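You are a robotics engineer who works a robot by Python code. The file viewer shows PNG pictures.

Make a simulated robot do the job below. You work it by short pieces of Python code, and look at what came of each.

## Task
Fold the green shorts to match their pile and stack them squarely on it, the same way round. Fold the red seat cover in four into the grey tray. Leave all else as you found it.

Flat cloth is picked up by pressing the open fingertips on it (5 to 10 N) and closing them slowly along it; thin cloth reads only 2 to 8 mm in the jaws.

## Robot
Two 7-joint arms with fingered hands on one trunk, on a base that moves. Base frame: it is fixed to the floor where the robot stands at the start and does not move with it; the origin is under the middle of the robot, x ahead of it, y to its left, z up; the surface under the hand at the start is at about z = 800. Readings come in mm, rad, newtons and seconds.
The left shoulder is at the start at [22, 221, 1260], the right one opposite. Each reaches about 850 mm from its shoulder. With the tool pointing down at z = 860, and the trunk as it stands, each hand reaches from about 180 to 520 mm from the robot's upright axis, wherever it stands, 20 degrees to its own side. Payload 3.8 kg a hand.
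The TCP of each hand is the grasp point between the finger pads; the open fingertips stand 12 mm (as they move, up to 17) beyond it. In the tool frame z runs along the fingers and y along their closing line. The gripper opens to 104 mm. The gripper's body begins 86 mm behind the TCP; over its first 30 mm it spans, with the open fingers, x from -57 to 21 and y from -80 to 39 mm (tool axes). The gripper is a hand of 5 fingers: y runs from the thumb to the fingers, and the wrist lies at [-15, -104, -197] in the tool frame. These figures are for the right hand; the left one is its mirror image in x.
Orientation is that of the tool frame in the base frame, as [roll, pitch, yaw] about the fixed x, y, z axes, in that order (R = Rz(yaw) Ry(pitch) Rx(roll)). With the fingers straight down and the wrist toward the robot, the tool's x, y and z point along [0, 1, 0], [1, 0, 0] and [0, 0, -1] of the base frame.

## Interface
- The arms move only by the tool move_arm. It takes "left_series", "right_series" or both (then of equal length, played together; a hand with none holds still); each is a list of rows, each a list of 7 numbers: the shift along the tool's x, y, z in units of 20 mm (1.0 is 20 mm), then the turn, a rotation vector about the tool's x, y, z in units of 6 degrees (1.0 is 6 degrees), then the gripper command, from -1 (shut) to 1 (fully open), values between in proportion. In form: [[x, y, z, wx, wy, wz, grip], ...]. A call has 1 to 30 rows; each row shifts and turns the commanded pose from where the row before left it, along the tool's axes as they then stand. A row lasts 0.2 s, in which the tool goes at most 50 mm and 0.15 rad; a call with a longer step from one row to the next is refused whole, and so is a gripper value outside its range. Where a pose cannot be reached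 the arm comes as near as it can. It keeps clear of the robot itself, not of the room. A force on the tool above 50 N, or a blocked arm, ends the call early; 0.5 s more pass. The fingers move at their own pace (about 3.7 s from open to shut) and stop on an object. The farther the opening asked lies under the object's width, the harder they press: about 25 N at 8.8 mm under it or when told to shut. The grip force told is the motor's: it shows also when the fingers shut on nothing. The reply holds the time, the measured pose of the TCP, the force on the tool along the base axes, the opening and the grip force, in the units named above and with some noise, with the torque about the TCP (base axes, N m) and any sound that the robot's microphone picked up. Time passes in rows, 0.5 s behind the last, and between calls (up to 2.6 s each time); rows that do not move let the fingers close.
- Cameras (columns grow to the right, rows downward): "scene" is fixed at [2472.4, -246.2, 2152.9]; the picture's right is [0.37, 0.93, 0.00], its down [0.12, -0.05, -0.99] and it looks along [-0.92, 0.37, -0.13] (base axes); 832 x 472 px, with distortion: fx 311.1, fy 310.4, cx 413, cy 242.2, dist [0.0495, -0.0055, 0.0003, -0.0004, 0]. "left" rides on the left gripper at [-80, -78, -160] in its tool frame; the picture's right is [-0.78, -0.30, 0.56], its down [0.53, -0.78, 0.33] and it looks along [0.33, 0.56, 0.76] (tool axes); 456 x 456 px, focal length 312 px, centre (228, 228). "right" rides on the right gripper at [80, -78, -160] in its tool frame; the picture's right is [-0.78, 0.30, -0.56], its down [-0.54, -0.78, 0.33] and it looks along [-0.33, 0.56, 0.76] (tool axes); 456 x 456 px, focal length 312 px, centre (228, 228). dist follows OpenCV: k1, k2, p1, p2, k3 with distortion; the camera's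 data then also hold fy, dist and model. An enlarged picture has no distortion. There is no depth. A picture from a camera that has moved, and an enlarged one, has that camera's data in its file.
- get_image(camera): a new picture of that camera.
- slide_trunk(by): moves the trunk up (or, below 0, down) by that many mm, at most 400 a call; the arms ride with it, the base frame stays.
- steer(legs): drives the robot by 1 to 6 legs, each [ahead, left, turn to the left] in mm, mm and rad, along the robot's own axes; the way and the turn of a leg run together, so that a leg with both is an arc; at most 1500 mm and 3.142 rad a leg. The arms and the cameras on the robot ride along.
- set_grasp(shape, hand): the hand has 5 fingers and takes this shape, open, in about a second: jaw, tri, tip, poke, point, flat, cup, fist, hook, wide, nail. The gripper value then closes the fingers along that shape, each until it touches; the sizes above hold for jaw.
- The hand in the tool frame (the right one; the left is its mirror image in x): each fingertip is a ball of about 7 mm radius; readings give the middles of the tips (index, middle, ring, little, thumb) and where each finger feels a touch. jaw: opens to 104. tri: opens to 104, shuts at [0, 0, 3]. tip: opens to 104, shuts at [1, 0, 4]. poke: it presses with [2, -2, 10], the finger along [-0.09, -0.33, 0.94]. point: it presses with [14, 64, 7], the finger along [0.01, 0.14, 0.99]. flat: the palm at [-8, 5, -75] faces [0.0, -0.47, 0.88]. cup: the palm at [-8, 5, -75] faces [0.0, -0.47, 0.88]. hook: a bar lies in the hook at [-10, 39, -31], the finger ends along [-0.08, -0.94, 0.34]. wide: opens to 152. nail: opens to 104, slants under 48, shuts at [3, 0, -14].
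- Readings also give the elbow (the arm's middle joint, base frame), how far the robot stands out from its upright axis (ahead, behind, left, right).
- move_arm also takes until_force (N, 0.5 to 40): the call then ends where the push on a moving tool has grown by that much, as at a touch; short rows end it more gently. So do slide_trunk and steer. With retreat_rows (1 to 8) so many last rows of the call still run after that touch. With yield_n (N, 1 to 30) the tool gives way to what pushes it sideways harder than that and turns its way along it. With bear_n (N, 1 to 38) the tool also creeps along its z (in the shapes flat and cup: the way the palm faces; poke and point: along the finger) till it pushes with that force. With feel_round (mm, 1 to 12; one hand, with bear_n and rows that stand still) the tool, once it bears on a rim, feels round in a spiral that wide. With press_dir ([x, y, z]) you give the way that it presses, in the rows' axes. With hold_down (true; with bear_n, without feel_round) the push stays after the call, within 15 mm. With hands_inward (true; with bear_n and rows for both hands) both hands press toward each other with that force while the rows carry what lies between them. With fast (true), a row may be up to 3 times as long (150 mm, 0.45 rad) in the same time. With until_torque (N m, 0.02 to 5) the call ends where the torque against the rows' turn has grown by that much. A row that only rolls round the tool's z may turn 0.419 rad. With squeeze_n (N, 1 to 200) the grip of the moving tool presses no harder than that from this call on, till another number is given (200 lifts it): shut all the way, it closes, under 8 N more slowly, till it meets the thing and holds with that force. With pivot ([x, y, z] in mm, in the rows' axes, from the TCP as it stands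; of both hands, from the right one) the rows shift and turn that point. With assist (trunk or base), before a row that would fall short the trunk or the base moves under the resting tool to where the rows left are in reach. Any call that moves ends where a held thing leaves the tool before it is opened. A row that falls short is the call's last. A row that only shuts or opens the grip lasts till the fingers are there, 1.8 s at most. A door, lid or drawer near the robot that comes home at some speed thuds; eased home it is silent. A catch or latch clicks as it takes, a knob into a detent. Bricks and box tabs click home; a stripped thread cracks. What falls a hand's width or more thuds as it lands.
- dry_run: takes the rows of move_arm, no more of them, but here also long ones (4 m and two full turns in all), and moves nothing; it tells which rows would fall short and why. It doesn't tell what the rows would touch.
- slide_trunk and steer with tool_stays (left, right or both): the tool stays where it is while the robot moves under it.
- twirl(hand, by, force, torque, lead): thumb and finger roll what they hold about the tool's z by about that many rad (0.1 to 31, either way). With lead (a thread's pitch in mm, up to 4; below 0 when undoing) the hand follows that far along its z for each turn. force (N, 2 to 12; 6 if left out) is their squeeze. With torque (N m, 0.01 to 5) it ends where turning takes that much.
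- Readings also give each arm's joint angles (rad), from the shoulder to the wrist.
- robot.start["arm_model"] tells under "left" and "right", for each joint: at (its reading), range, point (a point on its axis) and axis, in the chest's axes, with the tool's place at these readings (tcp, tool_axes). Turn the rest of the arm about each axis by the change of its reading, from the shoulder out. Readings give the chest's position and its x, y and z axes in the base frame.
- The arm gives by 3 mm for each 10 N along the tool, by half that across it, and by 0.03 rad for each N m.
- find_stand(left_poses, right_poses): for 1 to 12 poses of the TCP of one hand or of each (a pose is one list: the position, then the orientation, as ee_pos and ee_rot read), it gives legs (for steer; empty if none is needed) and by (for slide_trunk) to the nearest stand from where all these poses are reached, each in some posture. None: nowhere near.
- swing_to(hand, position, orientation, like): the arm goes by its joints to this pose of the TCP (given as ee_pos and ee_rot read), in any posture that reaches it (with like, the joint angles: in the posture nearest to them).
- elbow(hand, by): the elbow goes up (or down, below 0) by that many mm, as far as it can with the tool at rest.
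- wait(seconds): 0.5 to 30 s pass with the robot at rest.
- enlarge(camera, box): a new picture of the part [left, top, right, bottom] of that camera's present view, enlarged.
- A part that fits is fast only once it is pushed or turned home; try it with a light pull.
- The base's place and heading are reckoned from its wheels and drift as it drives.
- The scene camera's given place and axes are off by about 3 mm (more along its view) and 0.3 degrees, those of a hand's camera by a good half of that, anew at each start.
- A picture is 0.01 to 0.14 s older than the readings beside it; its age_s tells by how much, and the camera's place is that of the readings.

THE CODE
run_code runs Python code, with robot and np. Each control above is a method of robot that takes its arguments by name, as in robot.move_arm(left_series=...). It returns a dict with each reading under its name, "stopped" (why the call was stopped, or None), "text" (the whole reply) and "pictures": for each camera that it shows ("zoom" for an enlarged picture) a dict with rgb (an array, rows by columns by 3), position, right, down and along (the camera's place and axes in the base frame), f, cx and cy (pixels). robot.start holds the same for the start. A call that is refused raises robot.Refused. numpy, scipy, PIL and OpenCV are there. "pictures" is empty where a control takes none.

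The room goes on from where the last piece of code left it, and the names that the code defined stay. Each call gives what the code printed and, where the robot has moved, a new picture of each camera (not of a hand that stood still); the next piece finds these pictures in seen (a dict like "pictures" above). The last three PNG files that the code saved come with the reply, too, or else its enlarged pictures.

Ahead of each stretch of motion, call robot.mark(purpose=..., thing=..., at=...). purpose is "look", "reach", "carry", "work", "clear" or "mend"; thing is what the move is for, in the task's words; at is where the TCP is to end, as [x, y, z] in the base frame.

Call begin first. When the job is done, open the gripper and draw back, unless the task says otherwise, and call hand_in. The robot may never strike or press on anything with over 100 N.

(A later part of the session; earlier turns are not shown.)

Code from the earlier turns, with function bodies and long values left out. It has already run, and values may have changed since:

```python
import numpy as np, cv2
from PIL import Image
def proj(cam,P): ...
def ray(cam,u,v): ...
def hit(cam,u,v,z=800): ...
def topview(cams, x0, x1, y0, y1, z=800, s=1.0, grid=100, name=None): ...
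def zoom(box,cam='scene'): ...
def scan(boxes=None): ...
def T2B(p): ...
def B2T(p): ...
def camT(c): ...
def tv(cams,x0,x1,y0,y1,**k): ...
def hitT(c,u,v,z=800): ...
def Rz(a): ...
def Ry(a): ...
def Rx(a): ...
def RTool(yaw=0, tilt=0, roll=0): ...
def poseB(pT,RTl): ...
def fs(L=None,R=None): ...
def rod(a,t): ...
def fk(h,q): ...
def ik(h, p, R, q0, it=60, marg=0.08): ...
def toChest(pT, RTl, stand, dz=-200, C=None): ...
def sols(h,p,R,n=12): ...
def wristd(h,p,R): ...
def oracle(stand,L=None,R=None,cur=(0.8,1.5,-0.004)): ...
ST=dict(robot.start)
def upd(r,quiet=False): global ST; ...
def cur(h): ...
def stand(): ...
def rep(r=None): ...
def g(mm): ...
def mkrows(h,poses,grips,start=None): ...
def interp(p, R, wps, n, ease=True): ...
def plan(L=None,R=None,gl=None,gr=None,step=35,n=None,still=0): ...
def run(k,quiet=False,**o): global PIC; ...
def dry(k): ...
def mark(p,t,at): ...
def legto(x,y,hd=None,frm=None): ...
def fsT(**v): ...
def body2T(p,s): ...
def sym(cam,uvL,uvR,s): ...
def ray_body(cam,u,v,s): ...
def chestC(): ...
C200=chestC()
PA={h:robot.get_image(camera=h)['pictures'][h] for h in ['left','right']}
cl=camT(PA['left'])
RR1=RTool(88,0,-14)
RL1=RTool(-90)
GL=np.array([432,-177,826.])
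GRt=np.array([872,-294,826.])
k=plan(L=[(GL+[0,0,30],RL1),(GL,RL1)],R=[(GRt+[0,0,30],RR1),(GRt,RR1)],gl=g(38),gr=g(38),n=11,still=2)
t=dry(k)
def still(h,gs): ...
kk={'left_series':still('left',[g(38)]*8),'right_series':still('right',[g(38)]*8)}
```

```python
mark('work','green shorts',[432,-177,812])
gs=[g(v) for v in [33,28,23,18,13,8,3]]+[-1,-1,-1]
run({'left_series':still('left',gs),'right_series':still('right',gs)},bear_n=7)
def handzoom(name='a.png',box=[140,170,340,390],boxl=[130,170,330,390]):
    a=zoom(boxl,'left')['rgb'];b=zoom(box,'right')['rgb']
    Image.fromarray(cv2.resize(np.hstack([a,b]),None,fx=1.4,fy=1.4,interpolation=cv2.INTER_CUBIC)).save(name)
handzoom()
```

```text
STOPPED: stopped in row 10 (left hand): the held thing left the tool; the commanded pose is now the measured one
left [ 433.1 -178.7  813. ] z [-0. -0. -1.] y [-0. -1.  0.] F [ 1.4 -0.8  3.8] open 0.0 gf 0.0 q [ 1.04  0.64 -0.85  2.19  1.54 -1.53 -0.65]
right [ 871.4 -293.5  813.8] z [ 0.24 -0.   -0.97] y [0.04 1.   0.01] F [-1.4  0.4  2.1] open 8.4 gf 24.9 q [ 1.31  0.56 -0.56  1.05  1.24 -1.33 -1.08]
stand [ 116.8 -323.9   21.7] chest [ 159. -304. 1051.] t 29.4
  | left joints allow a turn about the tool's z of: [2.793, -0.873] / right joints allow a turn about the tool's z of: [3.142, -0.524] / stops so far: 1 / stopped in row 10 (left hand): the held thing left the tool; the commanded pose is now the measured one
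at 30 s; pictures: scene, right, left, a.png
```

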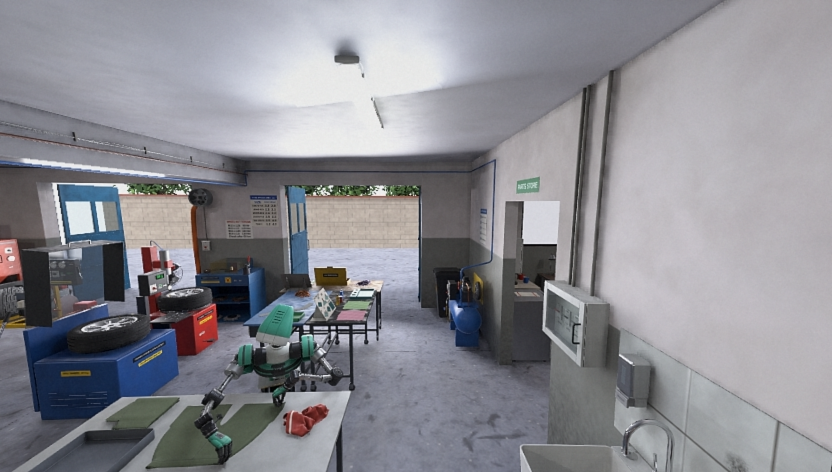

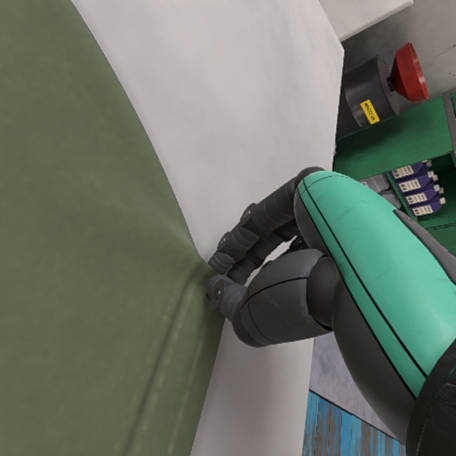

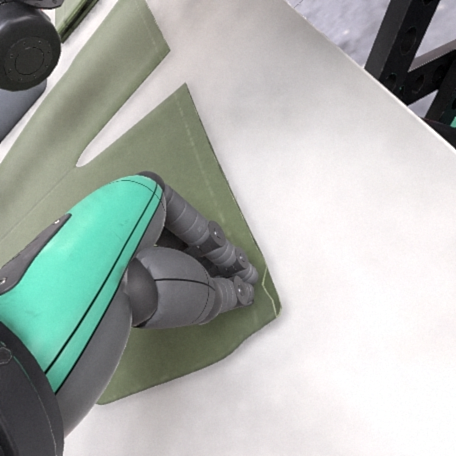

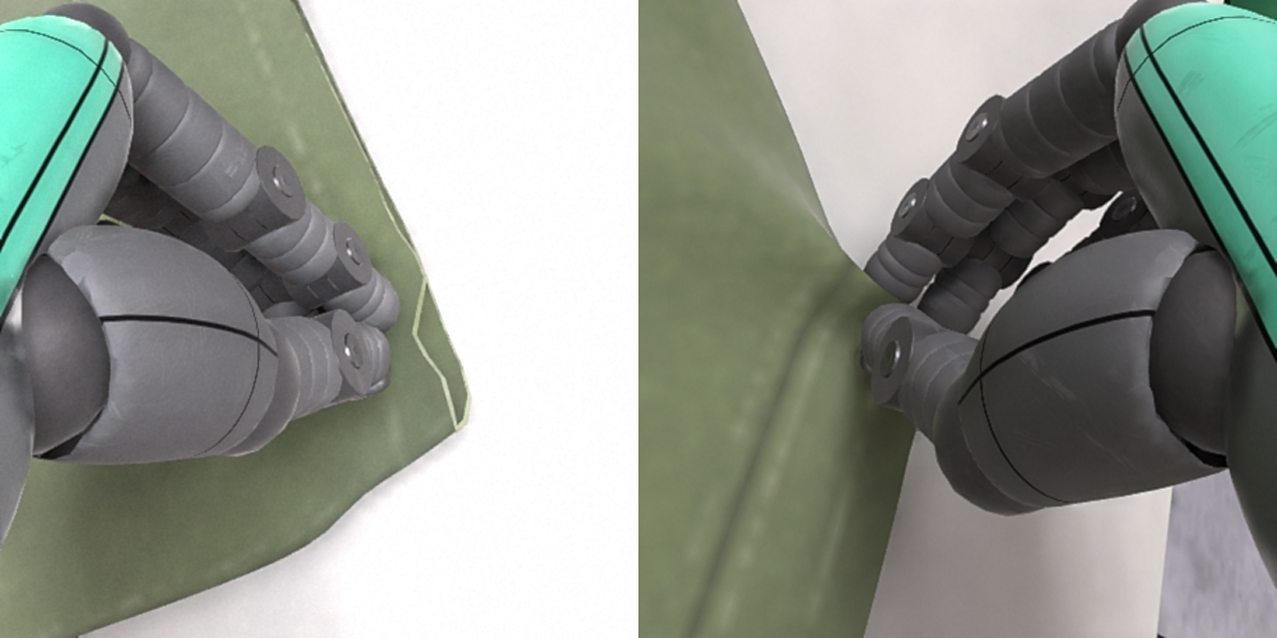

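```python
cl=camT(seen['left'])
print(hit(cl,281,316,803).round(),hit(cl,245,338,803).round(),hit(cl,185,83,802).round())
RL1=RTool(-90,2.0)
mark('mend','green shorts',[434,-186,812])
k=plan(L=[([433,-182,830],RL1)],gl=-1,n=2)
run(k,quiet=True)
k=plan(L=[([435,-187,828],RL1)],gl=g(62),n=3,still=8)
run(k)
print(ST['left_fingertips'])
Image.fromarray(tv(PIC['left'],380,520,-260,-110,z=803,s=4,grid=10)).save('a.png')
```

```text
[ 417. -152.  803.] [ 444. -151.  803.] [ 416. -411.  802.]
left [ 435.1 -187.   827.9] z [-0.   -0.03 -1.  ] y [-0.   -1.    0.03] F [0.  0.2 0. ] open 62.2 gf 0.1 q [ 1.06  0.61 -0.83  2.19  1.56 -1.53 -0.63]
right [ 871.5 -293.3  813.7] z [ 0.24 -0.   -0.97] y [0.04 1.   0.01] F [-1.5 -0.1  3.2] open 8.4 gf 24.2 q [ 1.31  0.56 -0.56  1.05  1.24 -1.33 -1.08]
stand [ 116.7 -323.9   21.7] chest [ 159. -304. 1051.] t 33.0
  | left joints allow a turn about the tool's z of: [2.793, -0.873] / stops so far: 1
[[-5.6, 37.8, 4.0], [10.6, 37.9, 4.0], [28.1, 39.3, -0.2], [43.1, 41.3, -12.0], [0.4, -38.5, 2.7]]
Traceback (most recent call last):
  File "code21", line 11, in <module>
    Image.fromarray(tv(PIC['left'],380,520,-260,-110,z=803,s=4,grid=10)).save('a.png')
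                       ~~~^^^^^^^^
KeyError: 'left'
at 33 s; pictures: scene, left
```

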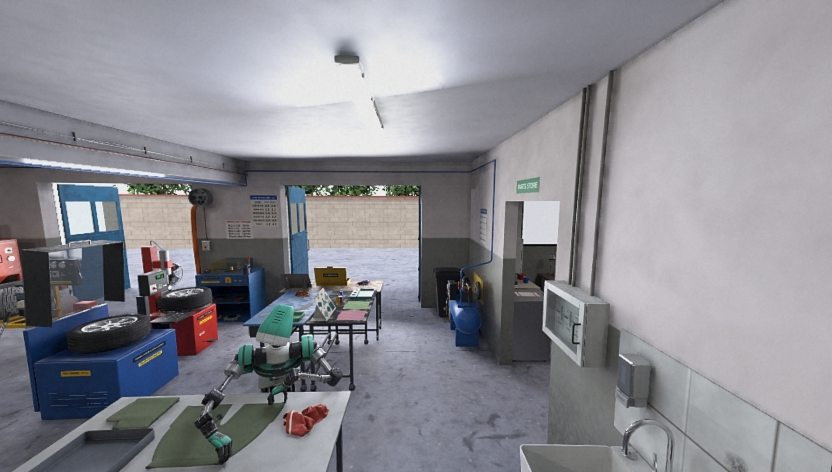

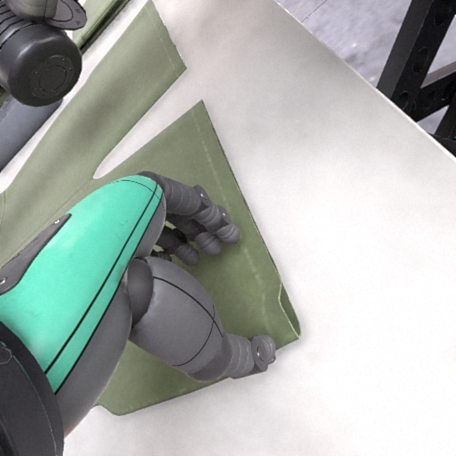

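```python
RL1=RTool(-90,2.5)
mark('mend','green shorts',[439,-194,812])
k=plan(L=[([439,-194,820],RL1)],n=2,still=5)
run(k,bear_n=8)
ops=[56,50,44,38,32,26,20,14,8,2]
rows=[[0,0.075,0,0,0,0,g(v)] for v in ops]+still('left',[-1,-1])
run({'left_series':rows},bear_n=8)
print(ST['left_fingertips'])
handzoom()
```

```text
left [ 439.  -194.9  812.5] z [ 0.   -0.03 -1.  ] y [ 0.01 -1.    0.03] F [-0.6  1.   6.5] open 62.4 gf 0.0 q [ 1.04  0.6  -0.87  2.17  1.52 -1.5  -0.64]
right [ 871.4 -293.4  813.7] z [ 0.24 -0.   -0.97] y [0.04 1.   0.01] F [-0.9 -0.2  3.4] open 8.4 gf 25.0 q [ 1.31  0.56 -0.56  1.05  1.24 -1.33 -1.08]
stand [ 116.7 -323.9   21.7] chest [ 159. -304. 1051.] t 34.6
  | left joints allow a turn about the tool's z of: [2.793, -1.047] / stops so far: 1
left [ 439.1 -209.8  810.6] z [ 0.   -0.05 -1.  ] y [ 0.01 -1.    0.05] F [-0.3  1.7  9.6] open 12.0 gf 24.8 q [ 1.03  0.56 -0.89  2.17  1.49 -1.49 -0.62]
right [ 871.3 -293.4  813.7] z [ 0.24 -0.   -0.97] y [0.04 1.   0.01] F [-0.7  0.1  3.1] open 8.4 gf 24.9 q [ 1.31  0.56 -0.56  1.05  1.24 -1.33 -1.08]
stand [ 116.7 -323.9   21.7] chest [ 158. -304. 1052.] t 37.5
  | left joints allow a turn about the tool's z of: [2.793, -1.047] / stops so far: 1
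[[-4.9, 13.2, 3.5], [11.1, 13.3, 3.6], [27.9, 9.6, -0.4], [42.6, 12.1, -12.5], [0.3, -1.5, -0.6]]
at 38 s; pictures: scene, left, a.png
```

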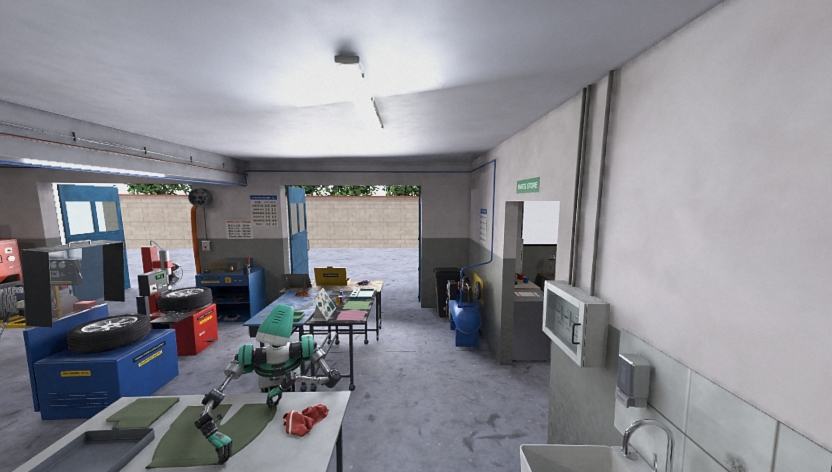

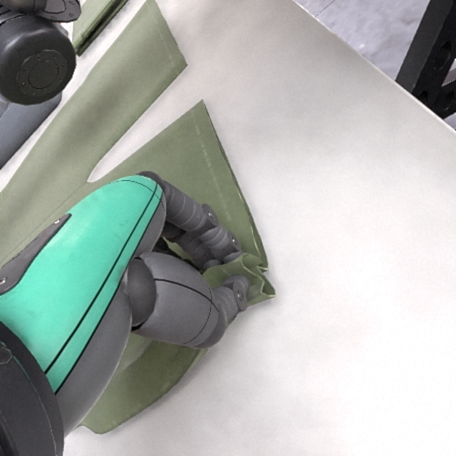

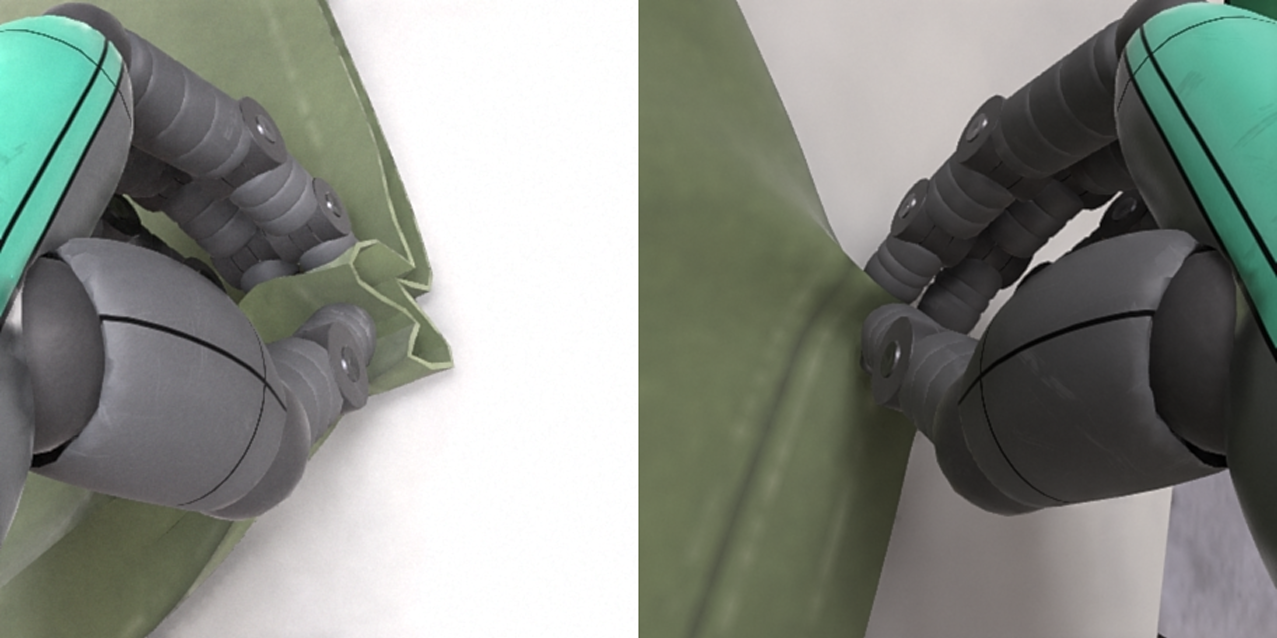

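```python
def shot(boxes=None):
    boxes=boxes or [[230,385,370,472],[0,385,140,472],[130,388,270,472]]
    return [robot.enlarge(camera='scene',box=b)['pictures']['zoom'] for b in boxes]
Zs=shot()
tv(Zs,280,950,-900,-50,z=802,s=1.5,grid=50,name='top.png')
tv(seen['left'],280,950,-900,-50,z=802,s=1.5,grid=50,name='a.png')
```

```text
at 38 s; pictures: top.png, a.png
```

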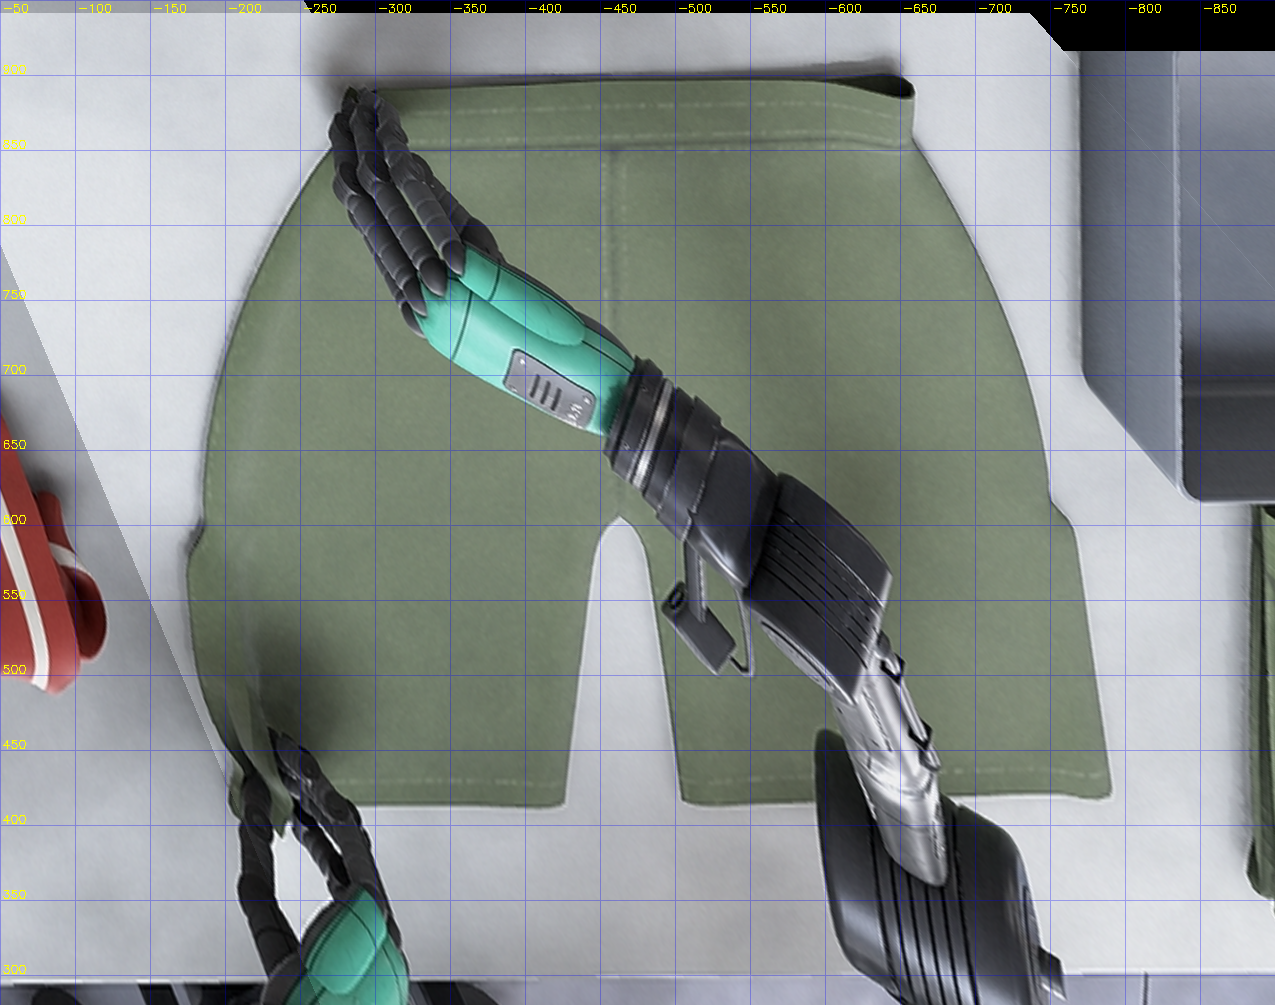

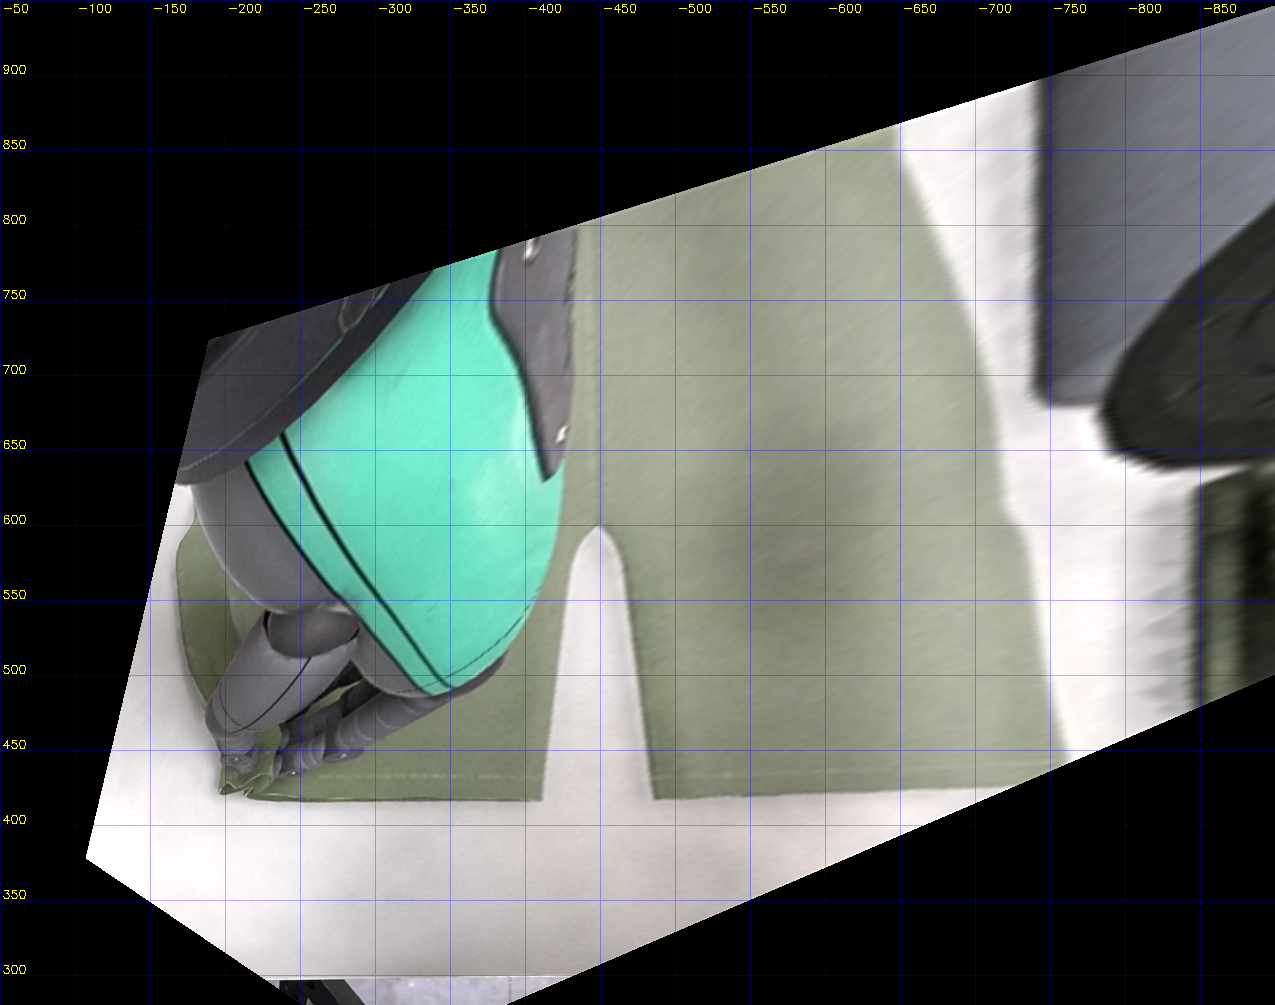

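```python
def segd(a,b,c,d):
    t=np.linspace(0,1,15)[:,None];A=a+t*(b-a);B=c+t*(d-c);return np.linalg.norm(A[:,None]-B[None],axis=2).min()
def armpts(h,P,R,s,C=None,q0=None):
    C=C or chestC(); p,Rc=toChest(P,R,s,C=C)
    q,e,pts=ik(h,p,Rc,ST[h+'_joint angles'] if q0 is None else q0,it=100)
    cam=p+Rc@np.array([80 if h=='right' else -80,-78,-160])
    W=lambda x: Rz(s[2])@(C[1]@x+C[0])+[s[0],s[1],0]
    return q,e,[W(x) for x in [pts[1],pts[3],pts[5],p,cam]]
def evalpose(s,L,R):
    ql,el,a=armpts('left',*L,s);qr,er,b=armpts('right',*R,s)
    sg=[(0,1),(1,2),(2,3),(2,4)]
    d=min(segd(a[i],a[j],b[k],b[l]) for i,j in sg for k,l in sg)
    print(np.round(s),'err',round(el,3),round(er,3),'gap',int(d),'qL',ql.round(2),'qR',qr.round(2),'elb',a[1].round(),b[1].round())
RLe=RTool(-90,-25);RRe=RTool(88,25,-14)
print(RLe[:,2],RRe[:,2])
cs=ST['robot x, y, heading']
for s_ in [(117,-544,22),(117,-620,22),(117,-680,22),(117,-740,22),(130,-700,32)]:
    L=([439,-690,822],RLe);R=([871,-596,822],RRe)
    evalpose(s_,L,R); print('   ',oracle(s_,L=[L],R=[R],cur=cs))
```

```text
[-9.38401050e-17  4.22618262e-01 -9.06307787e-01] [ 0.25608557  0.40137194 -0.87938657]
[ 117 -544   22] err 0.228 0.001 gap 59 qL [ 1.95 -0.32 -1.63  1.51  1.67 -1.26  0.05] qR [ 1.03  0.73 -0.24  1.07  1.69 -1.28 -1.38] elb [ 395. -318.  970.] [ 511. -823.  900.]
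    ([[0.0, -225.0, 0.0]], 0.0)
[ 117 -620   22] err 0.0 0.0 gap 122 qL [ 1.41 -0.25 -1.32  1.7   1.2  -1.75 -0.13] qR [ 1.09  0.61 -0.3   1.09  1.58 -1.19 -1.29] elb [ 383. -377.  933.] [ 521. -862.  894.]
    ([[0.0, -75.0, 0.0], [0.0, 0.0, 0.262]], 0.0)
[ 117 -680   22] err 0.0 0.0 gap 173 qL [ 1.4  -0.06 -1.28  1.86  1.24 -1.78 -0.17] qR [ 1.15  0.5  -0.36  1.05  1.5  -1.13 -1.24] elb [ 373. -384.  924.] [ 529. -888.  895.]
    ([[75.0, 0.0, 0.0]], 0.0)
[ 117 -740   22] err 0.0 0.0 gap 222 qL [ 1.38  0.12 -1.22  1.99  1.28 -1.8  -0.23] qR [ 1.22  0.38 -0.41  0.96  1.42 -1.07 -1.21] elb [ 353. -392.  918.] [ 537. -909.  903.]
    ([[75.0, 0.0, 0.0]], 0.0)
[ 130 -700   32] err 0.0 0.0 gap 163 qL [ 1.41 -0.17 -1.32  1.82  1.26 -1.77 -0.26] qR [ 0.89  0.75 -0.22  1.33  1.56 -1.06 -1.11] elb [ 342. -392.  928.] [ 549. -923.  881.]
    ([[0.0, -75.0, 0.0]], 0.0)
at 38 s; pictures: scene
```

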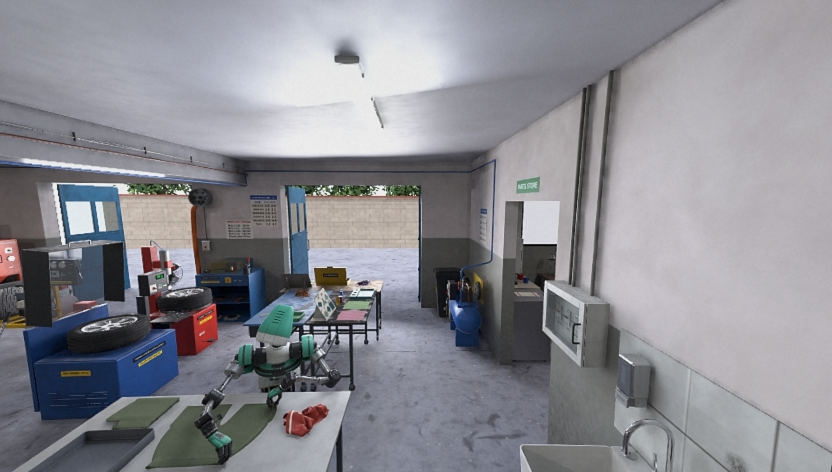

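```python
RLm=RTool(-90,-5);RRm=RTool(88,8,-14)
for s_ in [(117,-324,22),(117,-484,22)]:
    evalpose(s_,([441,-350,975],RLm),([868,-348,910],RRm)); print(wristd('right',*toChest([868,-348,910],RRm,s_,C=C200)))
pl,_=cur('left');pr,_=cur('right')
k=plan(L=[([440,-222,860],RL1),([441,-270,925],RL1),([442,-350,975],RLm)],R=[([870,-298,845],RR1),([869,-317,885],RR1),([867,-348,910],RRm)],n=11)
t=dry(k)
if 'every row' in t:
    mark('work','green shorts',[442,-350,975]); run(k)
    Image.fromarray(zoom([130,340,330,472])['rgb']).save('a.png')
```

```text
[ 117 -324   22] err 0.0 0.0 gap 187 qL [ 1.55 -0.06 -0.94  1.88  1.53 -1.71 -0.12] qR [ 1.35  0.69 -0.42  1.14  1.39 -1.47 -1.08] elb [388. -17. 973.] [ 546. -576.  955.]
551.7058029711493
[ 117 -484   22] err 0.0 0.0 gap 292 qL [ 1.45  0.37 -0.73  2.05  1.76 -1.82 -0.34] qR [ 1.52  0.37 -0.57  0.92  1.22 -1.32 -0.96] elb [324. -63. 955.] [ 563. -634.  976.]
580.319003794479
dry: every row is in reach
left fingertips at the last pose, as now bent (base frame): [[270.0, -500.0, 967.0], [284.0, -506.0, 967.0], [301.0, -510.0, 970.0], [313.0, -518.0, 982.0], [279.0, -489.0, 972.0]]
right fingertips at the last pose, as now bent (base frame): [[677.0, -635.0, 907.0], [690.0, -641.0, 910.0], [701.0, -652.0, 916.0], [712.0, -658.0, 932.0], [674.0, -649.0, 908.0]]
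left [ 442.7 -350.8  971.2] z [-0.    0.09 -1.  ] y [-0.   -1.   -0.09] F [-0.4 -0.1 -0.6] open 5.6 gf 25.0 q [ 1.68  0.03 -1.04  1.89  1.64 -1.57 -0.12]
right [ 867.3 -348.5  908.6] z [ 0.25  0.13 -0.96] y [0.04 0.99 0.14] F [-0.7  0.8 -0.9] open 7.3 gf 10.8 q [ 1.35  0.68 -0.41  1.14  1.38 -1.47 -1.07]
stand [ 116.7 -324.    21.7] chest [ 160. -304. 1051.] t 40.2
  | left joints allow a turn about the tool's z of: [1.92, -0.873] / right joints allow a turn about the tool's z of: [2.618, -0.698] / stops so far: 1
at 40 s; pictures: scene, right, left, a.png
```

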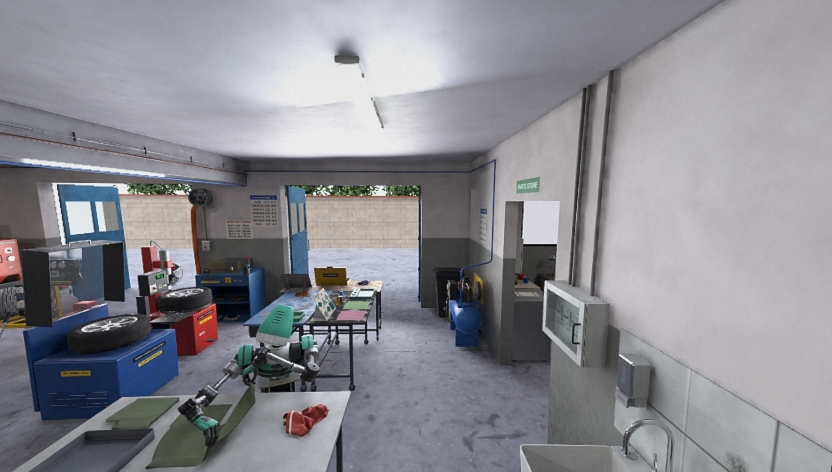

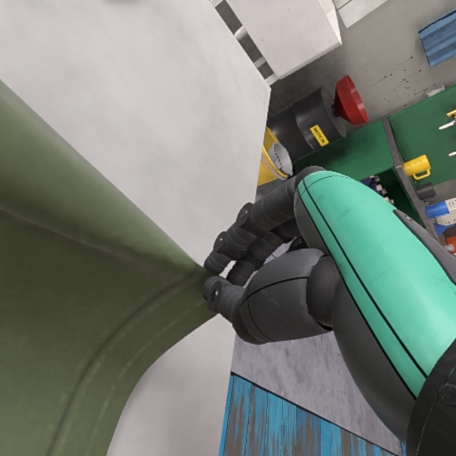

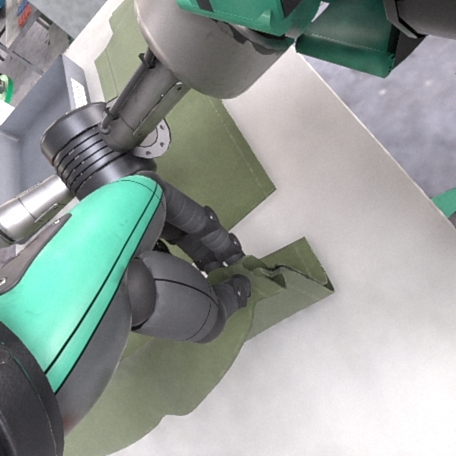

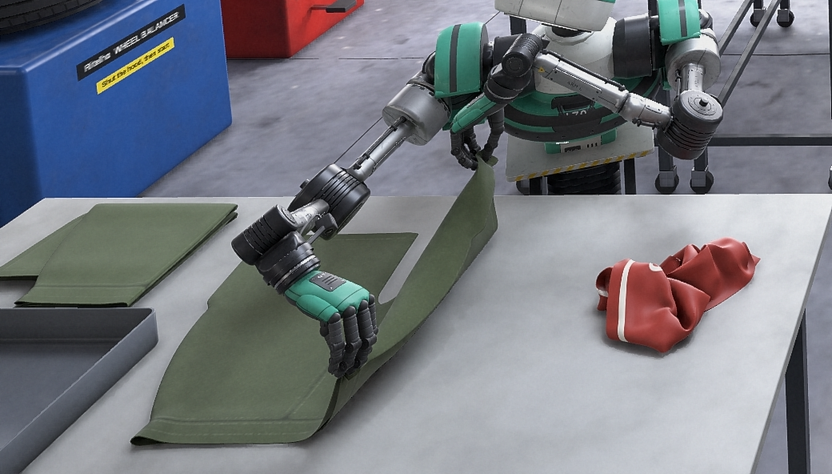

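```python
s=stand()
mark('work','green shorts',[442,-550,972])
r=upd(robot.steer(legs=[legto(117,s[1]-165)],tool_stays='both'))
if not r['stopped']:
    s=stand()
    r=upd(robot.steer(legs=[legto(s[0],s[1]-190)]))
Image.fromarray(zoom([130,340,330,472])['rgb']).save('a.png')
```

```text
left [ 442.8 -347.5  970.8] z [-0.    0.09 -1.  ] y [-0.   -1.   -0.09] F [ 0.3 -0.1 -0.4] open 5.9 gf 24.8 q [ 1.52  0.46 -0.8   2.06  1.83 -1.73 -0.37]
right [ 868.  -345.7  908. ] z [ 0.25  0.13 -0.96] y [0.04 0.99 0.14] F [-0.8  0.7 -0.8] open 7.3 gf 11.0 q [ 1.52  0.34 -0.56  0.92  1.2  -1.32 -0.96]
stand [ 115.7 -481.7   21.9] chest [ 161. -467. 1051.] t 44.5
  | stops so far: 1
left [ 443.  -539.2  970.6] z [-0.    0.09 -1.  ] y [-0.   -1.   -0.09] F [ 0.4 -0.1 -0.6] open 5.9 gf 24.9 q [ 1.52  0.46 -0.8   2.06  1.82 -1.73 -0.37]
right [ 868.3 -538.4  908.2] z [ 0.25  0.13 -0.96] y [0.04 0.99 0.14] F [-0.6  0.9 -0.5] open 7.3 gf 10.8 q [ 1.52  0.34 -0.56  0.92  1.2  -1.32 -0.96]
stand [ 112.2 -676.5   21.8] chest [ 161. -658. 1051.] t 47.0
  | stops so far: 1
at 47 s; pictures: scene, right, left, a.png
```

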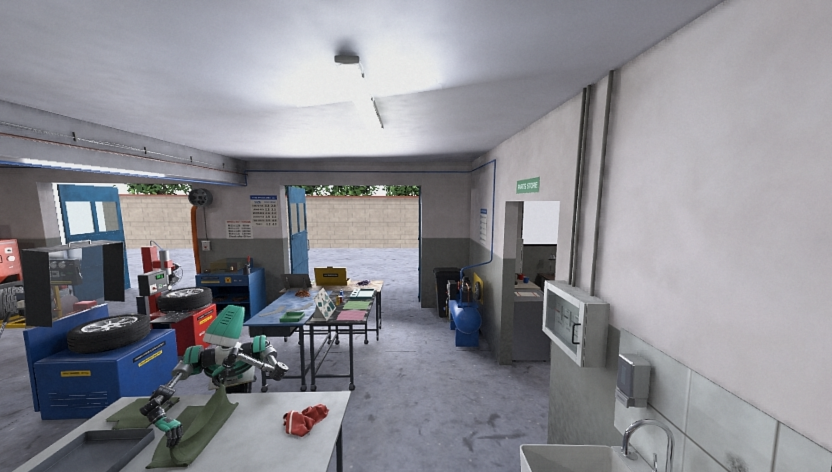

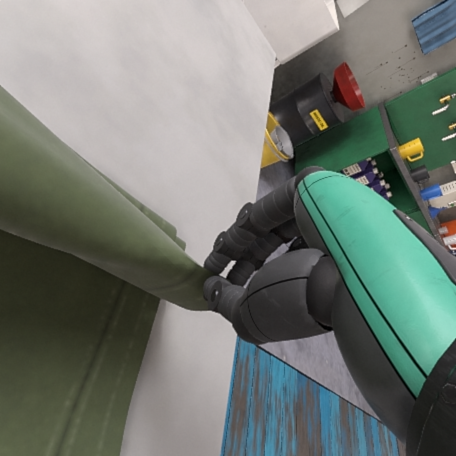

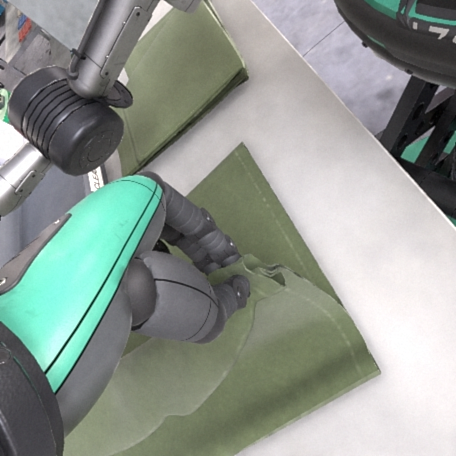

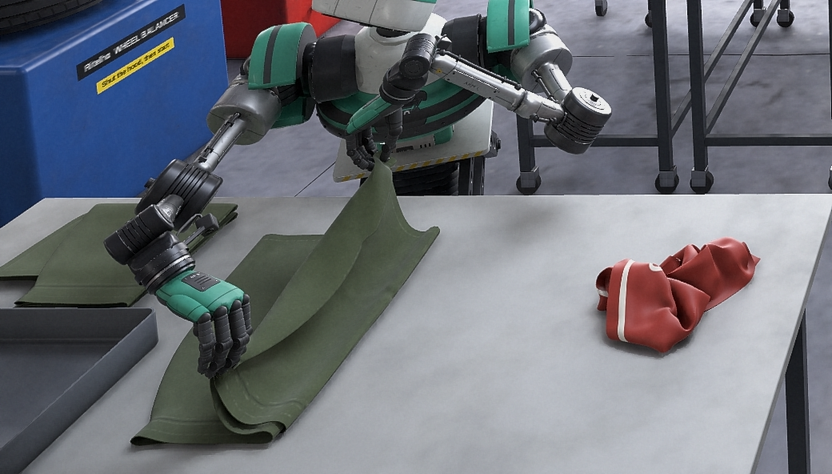

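```python
cl=camT(seen['left']);cr=camT(seen['right'])
print('hem corner',hit(cl,242,142,805).round(),hit(cl,320,272,803).round(),'waist edge',hit(cr,121,455,803).round(),hit(cr,158,302,803).round())
zc=zoom([135,400,255,472]);c=camT(zc)
im=cv2.resize(zc['rgb'],None,fx=1.6,fy=1.6,interpolation=cv2.INTER_CUBIC)
for h in ['left','right']:
    p,R=cur(h)
    for t in ST[h+'_fingertips']:
        uv,_=proj(c,p+R@np.array(t)); cv2.circle(im,tuple((uv*1.6).astype(int)),3,(255,0,0),-1)
Image.fromarray(im).save('a.png')
tv(seen['left'],280,700,-1200,-400,z=803,s=1.6,grid=50,name='b.png')
```

```text
hem corner [ 429. -780.  805.] [ 424. -567.  803.] waist edge [ 907. -627.  803.] [ 896. -516.  803.]
at 48 s; pictures: a.png, b.png
```

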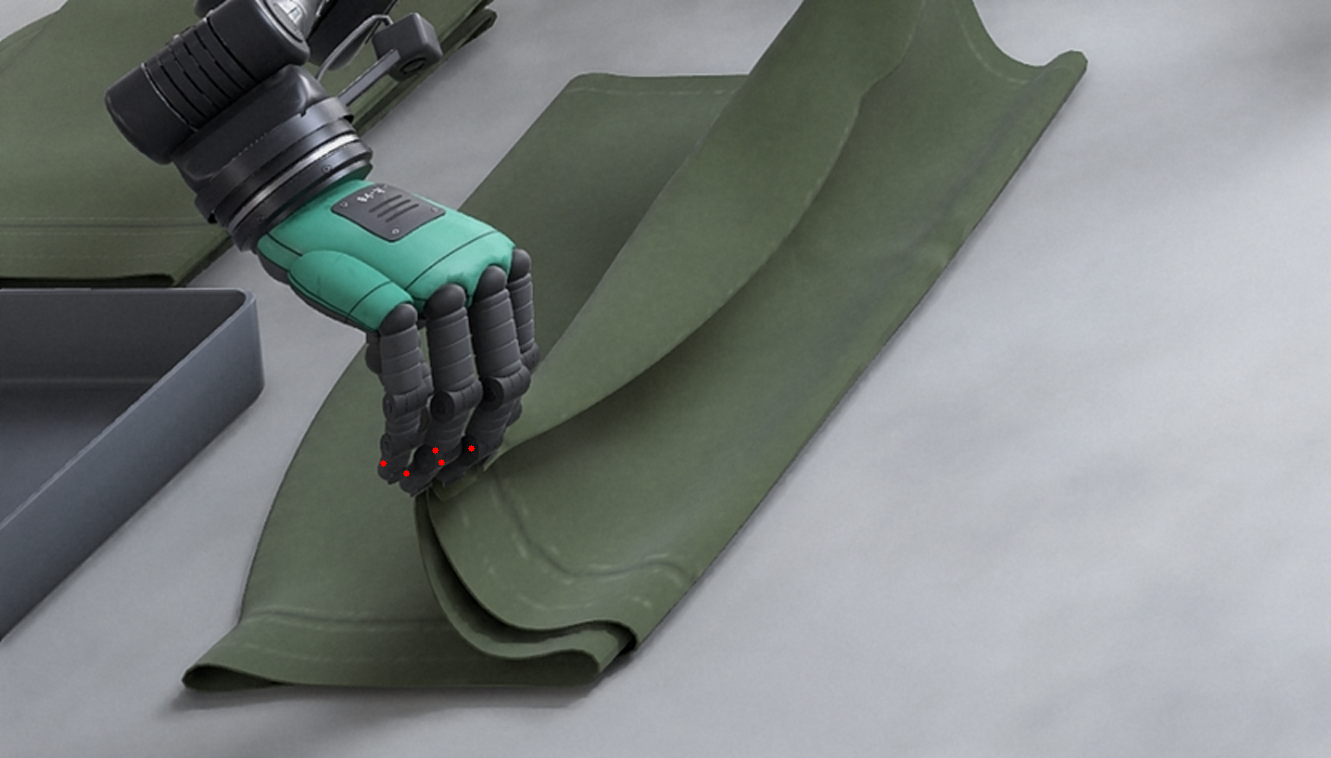

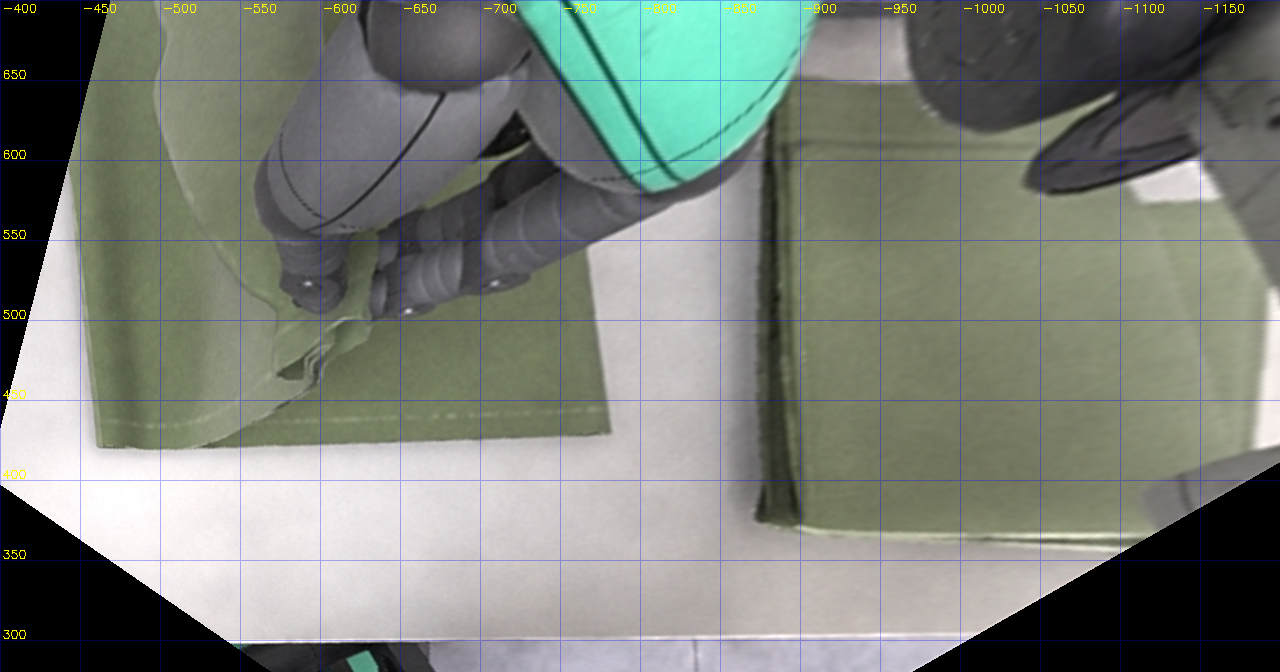

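```python
RLe=RTool(-90,-25);RRe=RTool(88,20,-14)
k=plan(L=[([446,-620,935],RTool(-90,-12)),([448,-672,885],RTool(-90,-20)),([449,-695,840],RLe)],R=[([872,-582,890],RTool(88,12,-14)),([875,-610,863],RTool(88,17,-14)),([877,-624,838],RRe)],n=11)
t=dry(k)
if 'every row' in t:
    mark('work','green shorts',[449,-695,840]); run(k); print(B2T(ST['right_elbow']),B2T(ST['left_elbow']))
    Image.fromarray(cv2.resize(zoom([125,390,245,472])['rgb'],None,fx=1.5,fy=1.5,interpolation=cv2.INTER_CUBIC)).save('a.png')
```

```text
dry: every row is in reach
left fingertips at the last pose, as now bent (base frame): [[150.0, -822.0, 831.0], [162.0, -825.0, 832.0], [180.0, -828.0, 837.0], [191.0, -839.0, 848.0], [156.0, -812.0, 841.0]]
right fingertips at the last pose, as now bent (base frame): [[579.0, -893.0, 837.0], [594.0, -902.0, 842.0], [605.0, -914.0, 847.0], [615.0, -923.0, 862.0], [578.0, -909.0, 836.0]]
left [ 448.5 -694.9  840. ] z [ 0.    0.43 -0.9 ] y [ 0.   -0.9  -0.43] F [ 0.1  0.2 -0.1] open 5.6 gf 24.6 q [ 1.7  -0.04 -1.41  1.82  1.48 -1.57 -0.12]
right [ 876.7 -623.6  837.7] z [ 0.25  0.32 -0.91] y [0.04 0.94 0.34] F [-1.6  1.7  0. ] open 7.3 gf 10.8 q [ 1.2   0.52 -0.34  1.06  1.41 -1.24 -1.19]
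stand [ 112.2 -676.3   21.8] chest [ 160. -658. 1050.] t 50.6
  | left joints allow a turn about the tool's z of: [1.222, -1.047] / right joints allow a turn about the tool's z of: [1.92, -0.524] / stops so far: 1
[ 535.72523867 -892.36700895  905.9       ] [ 395.7314262  -368.49353904 1000.9       ]
at 51 s; pictures: scene, right, left, a.png
```

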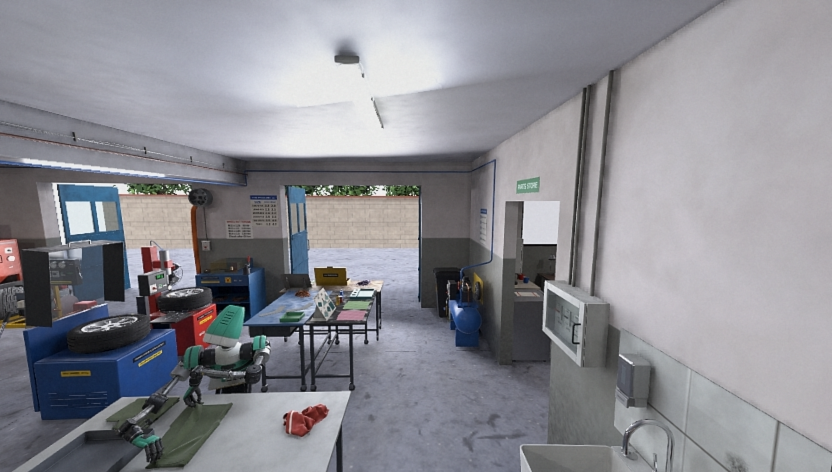

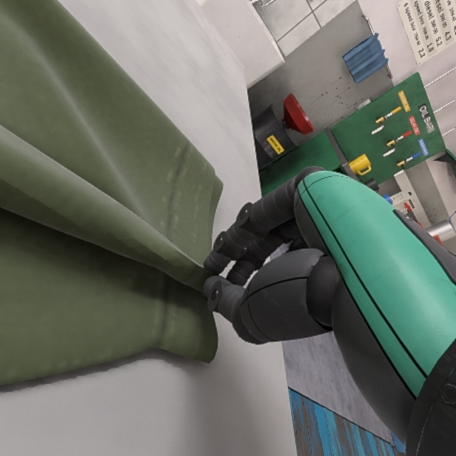

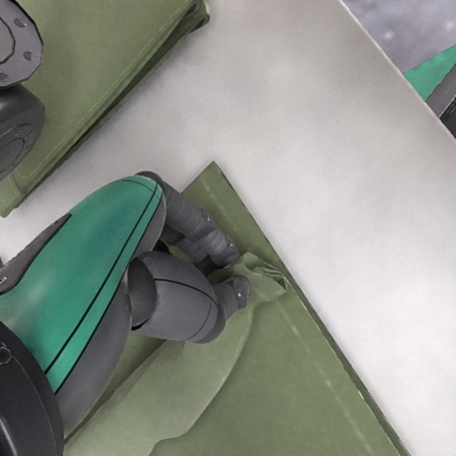

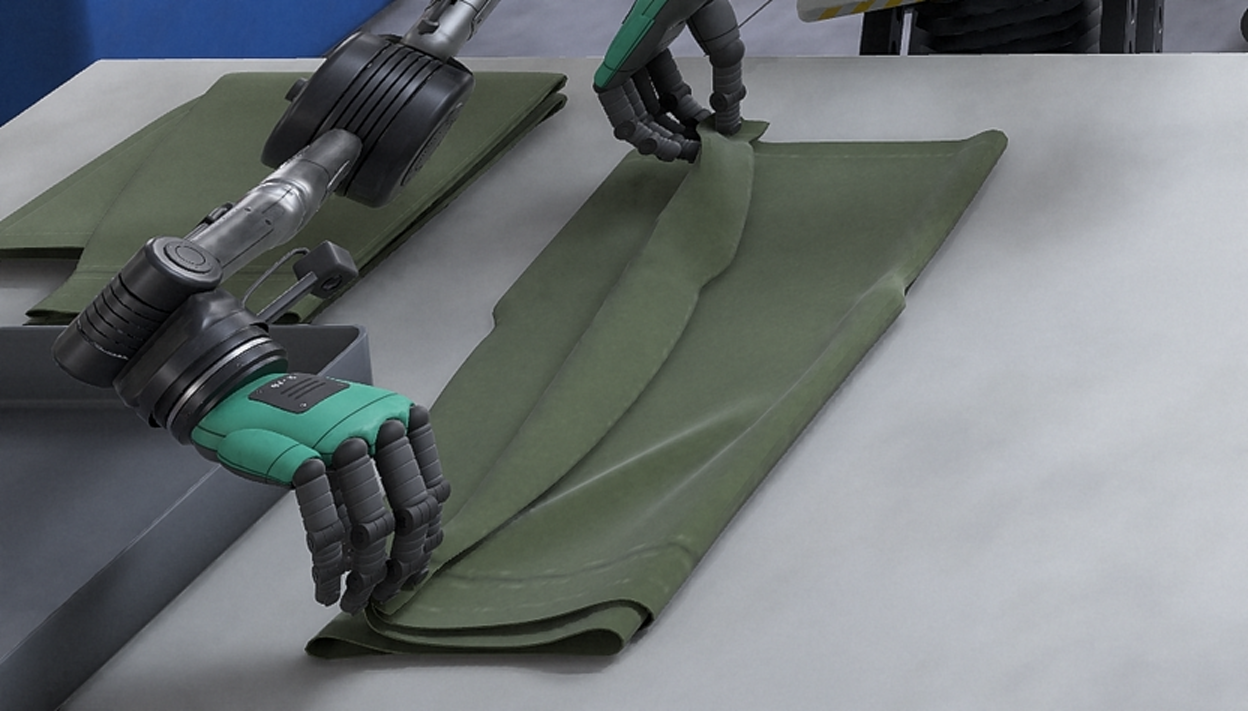

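```python
cl=camT(seen['left']);cr=camT(seen['right'])
print('hem corner',hit(cl,214,161,805).round(),'waist corner low',hit(cr,213,361,805).round(),hit(cr,158,350,805).round(),'fold',hit(cr,222,182,818).round())
zc=zoom([125,390,245,472])
tv(zc,380,950,-850,-400,z=808,s=1.7,grid=50,name='top.png')
handzoom(boxl=[170,200,330,360],box=[140,210,300,370])
```

```text
hem corner [ 428. -782.  805.] waist corner low [ 908. -650.  805.] [ 862. -660.  805.] fold [ 895. -474.  818.]
at 51 s; pictures: top.png, a.png
```

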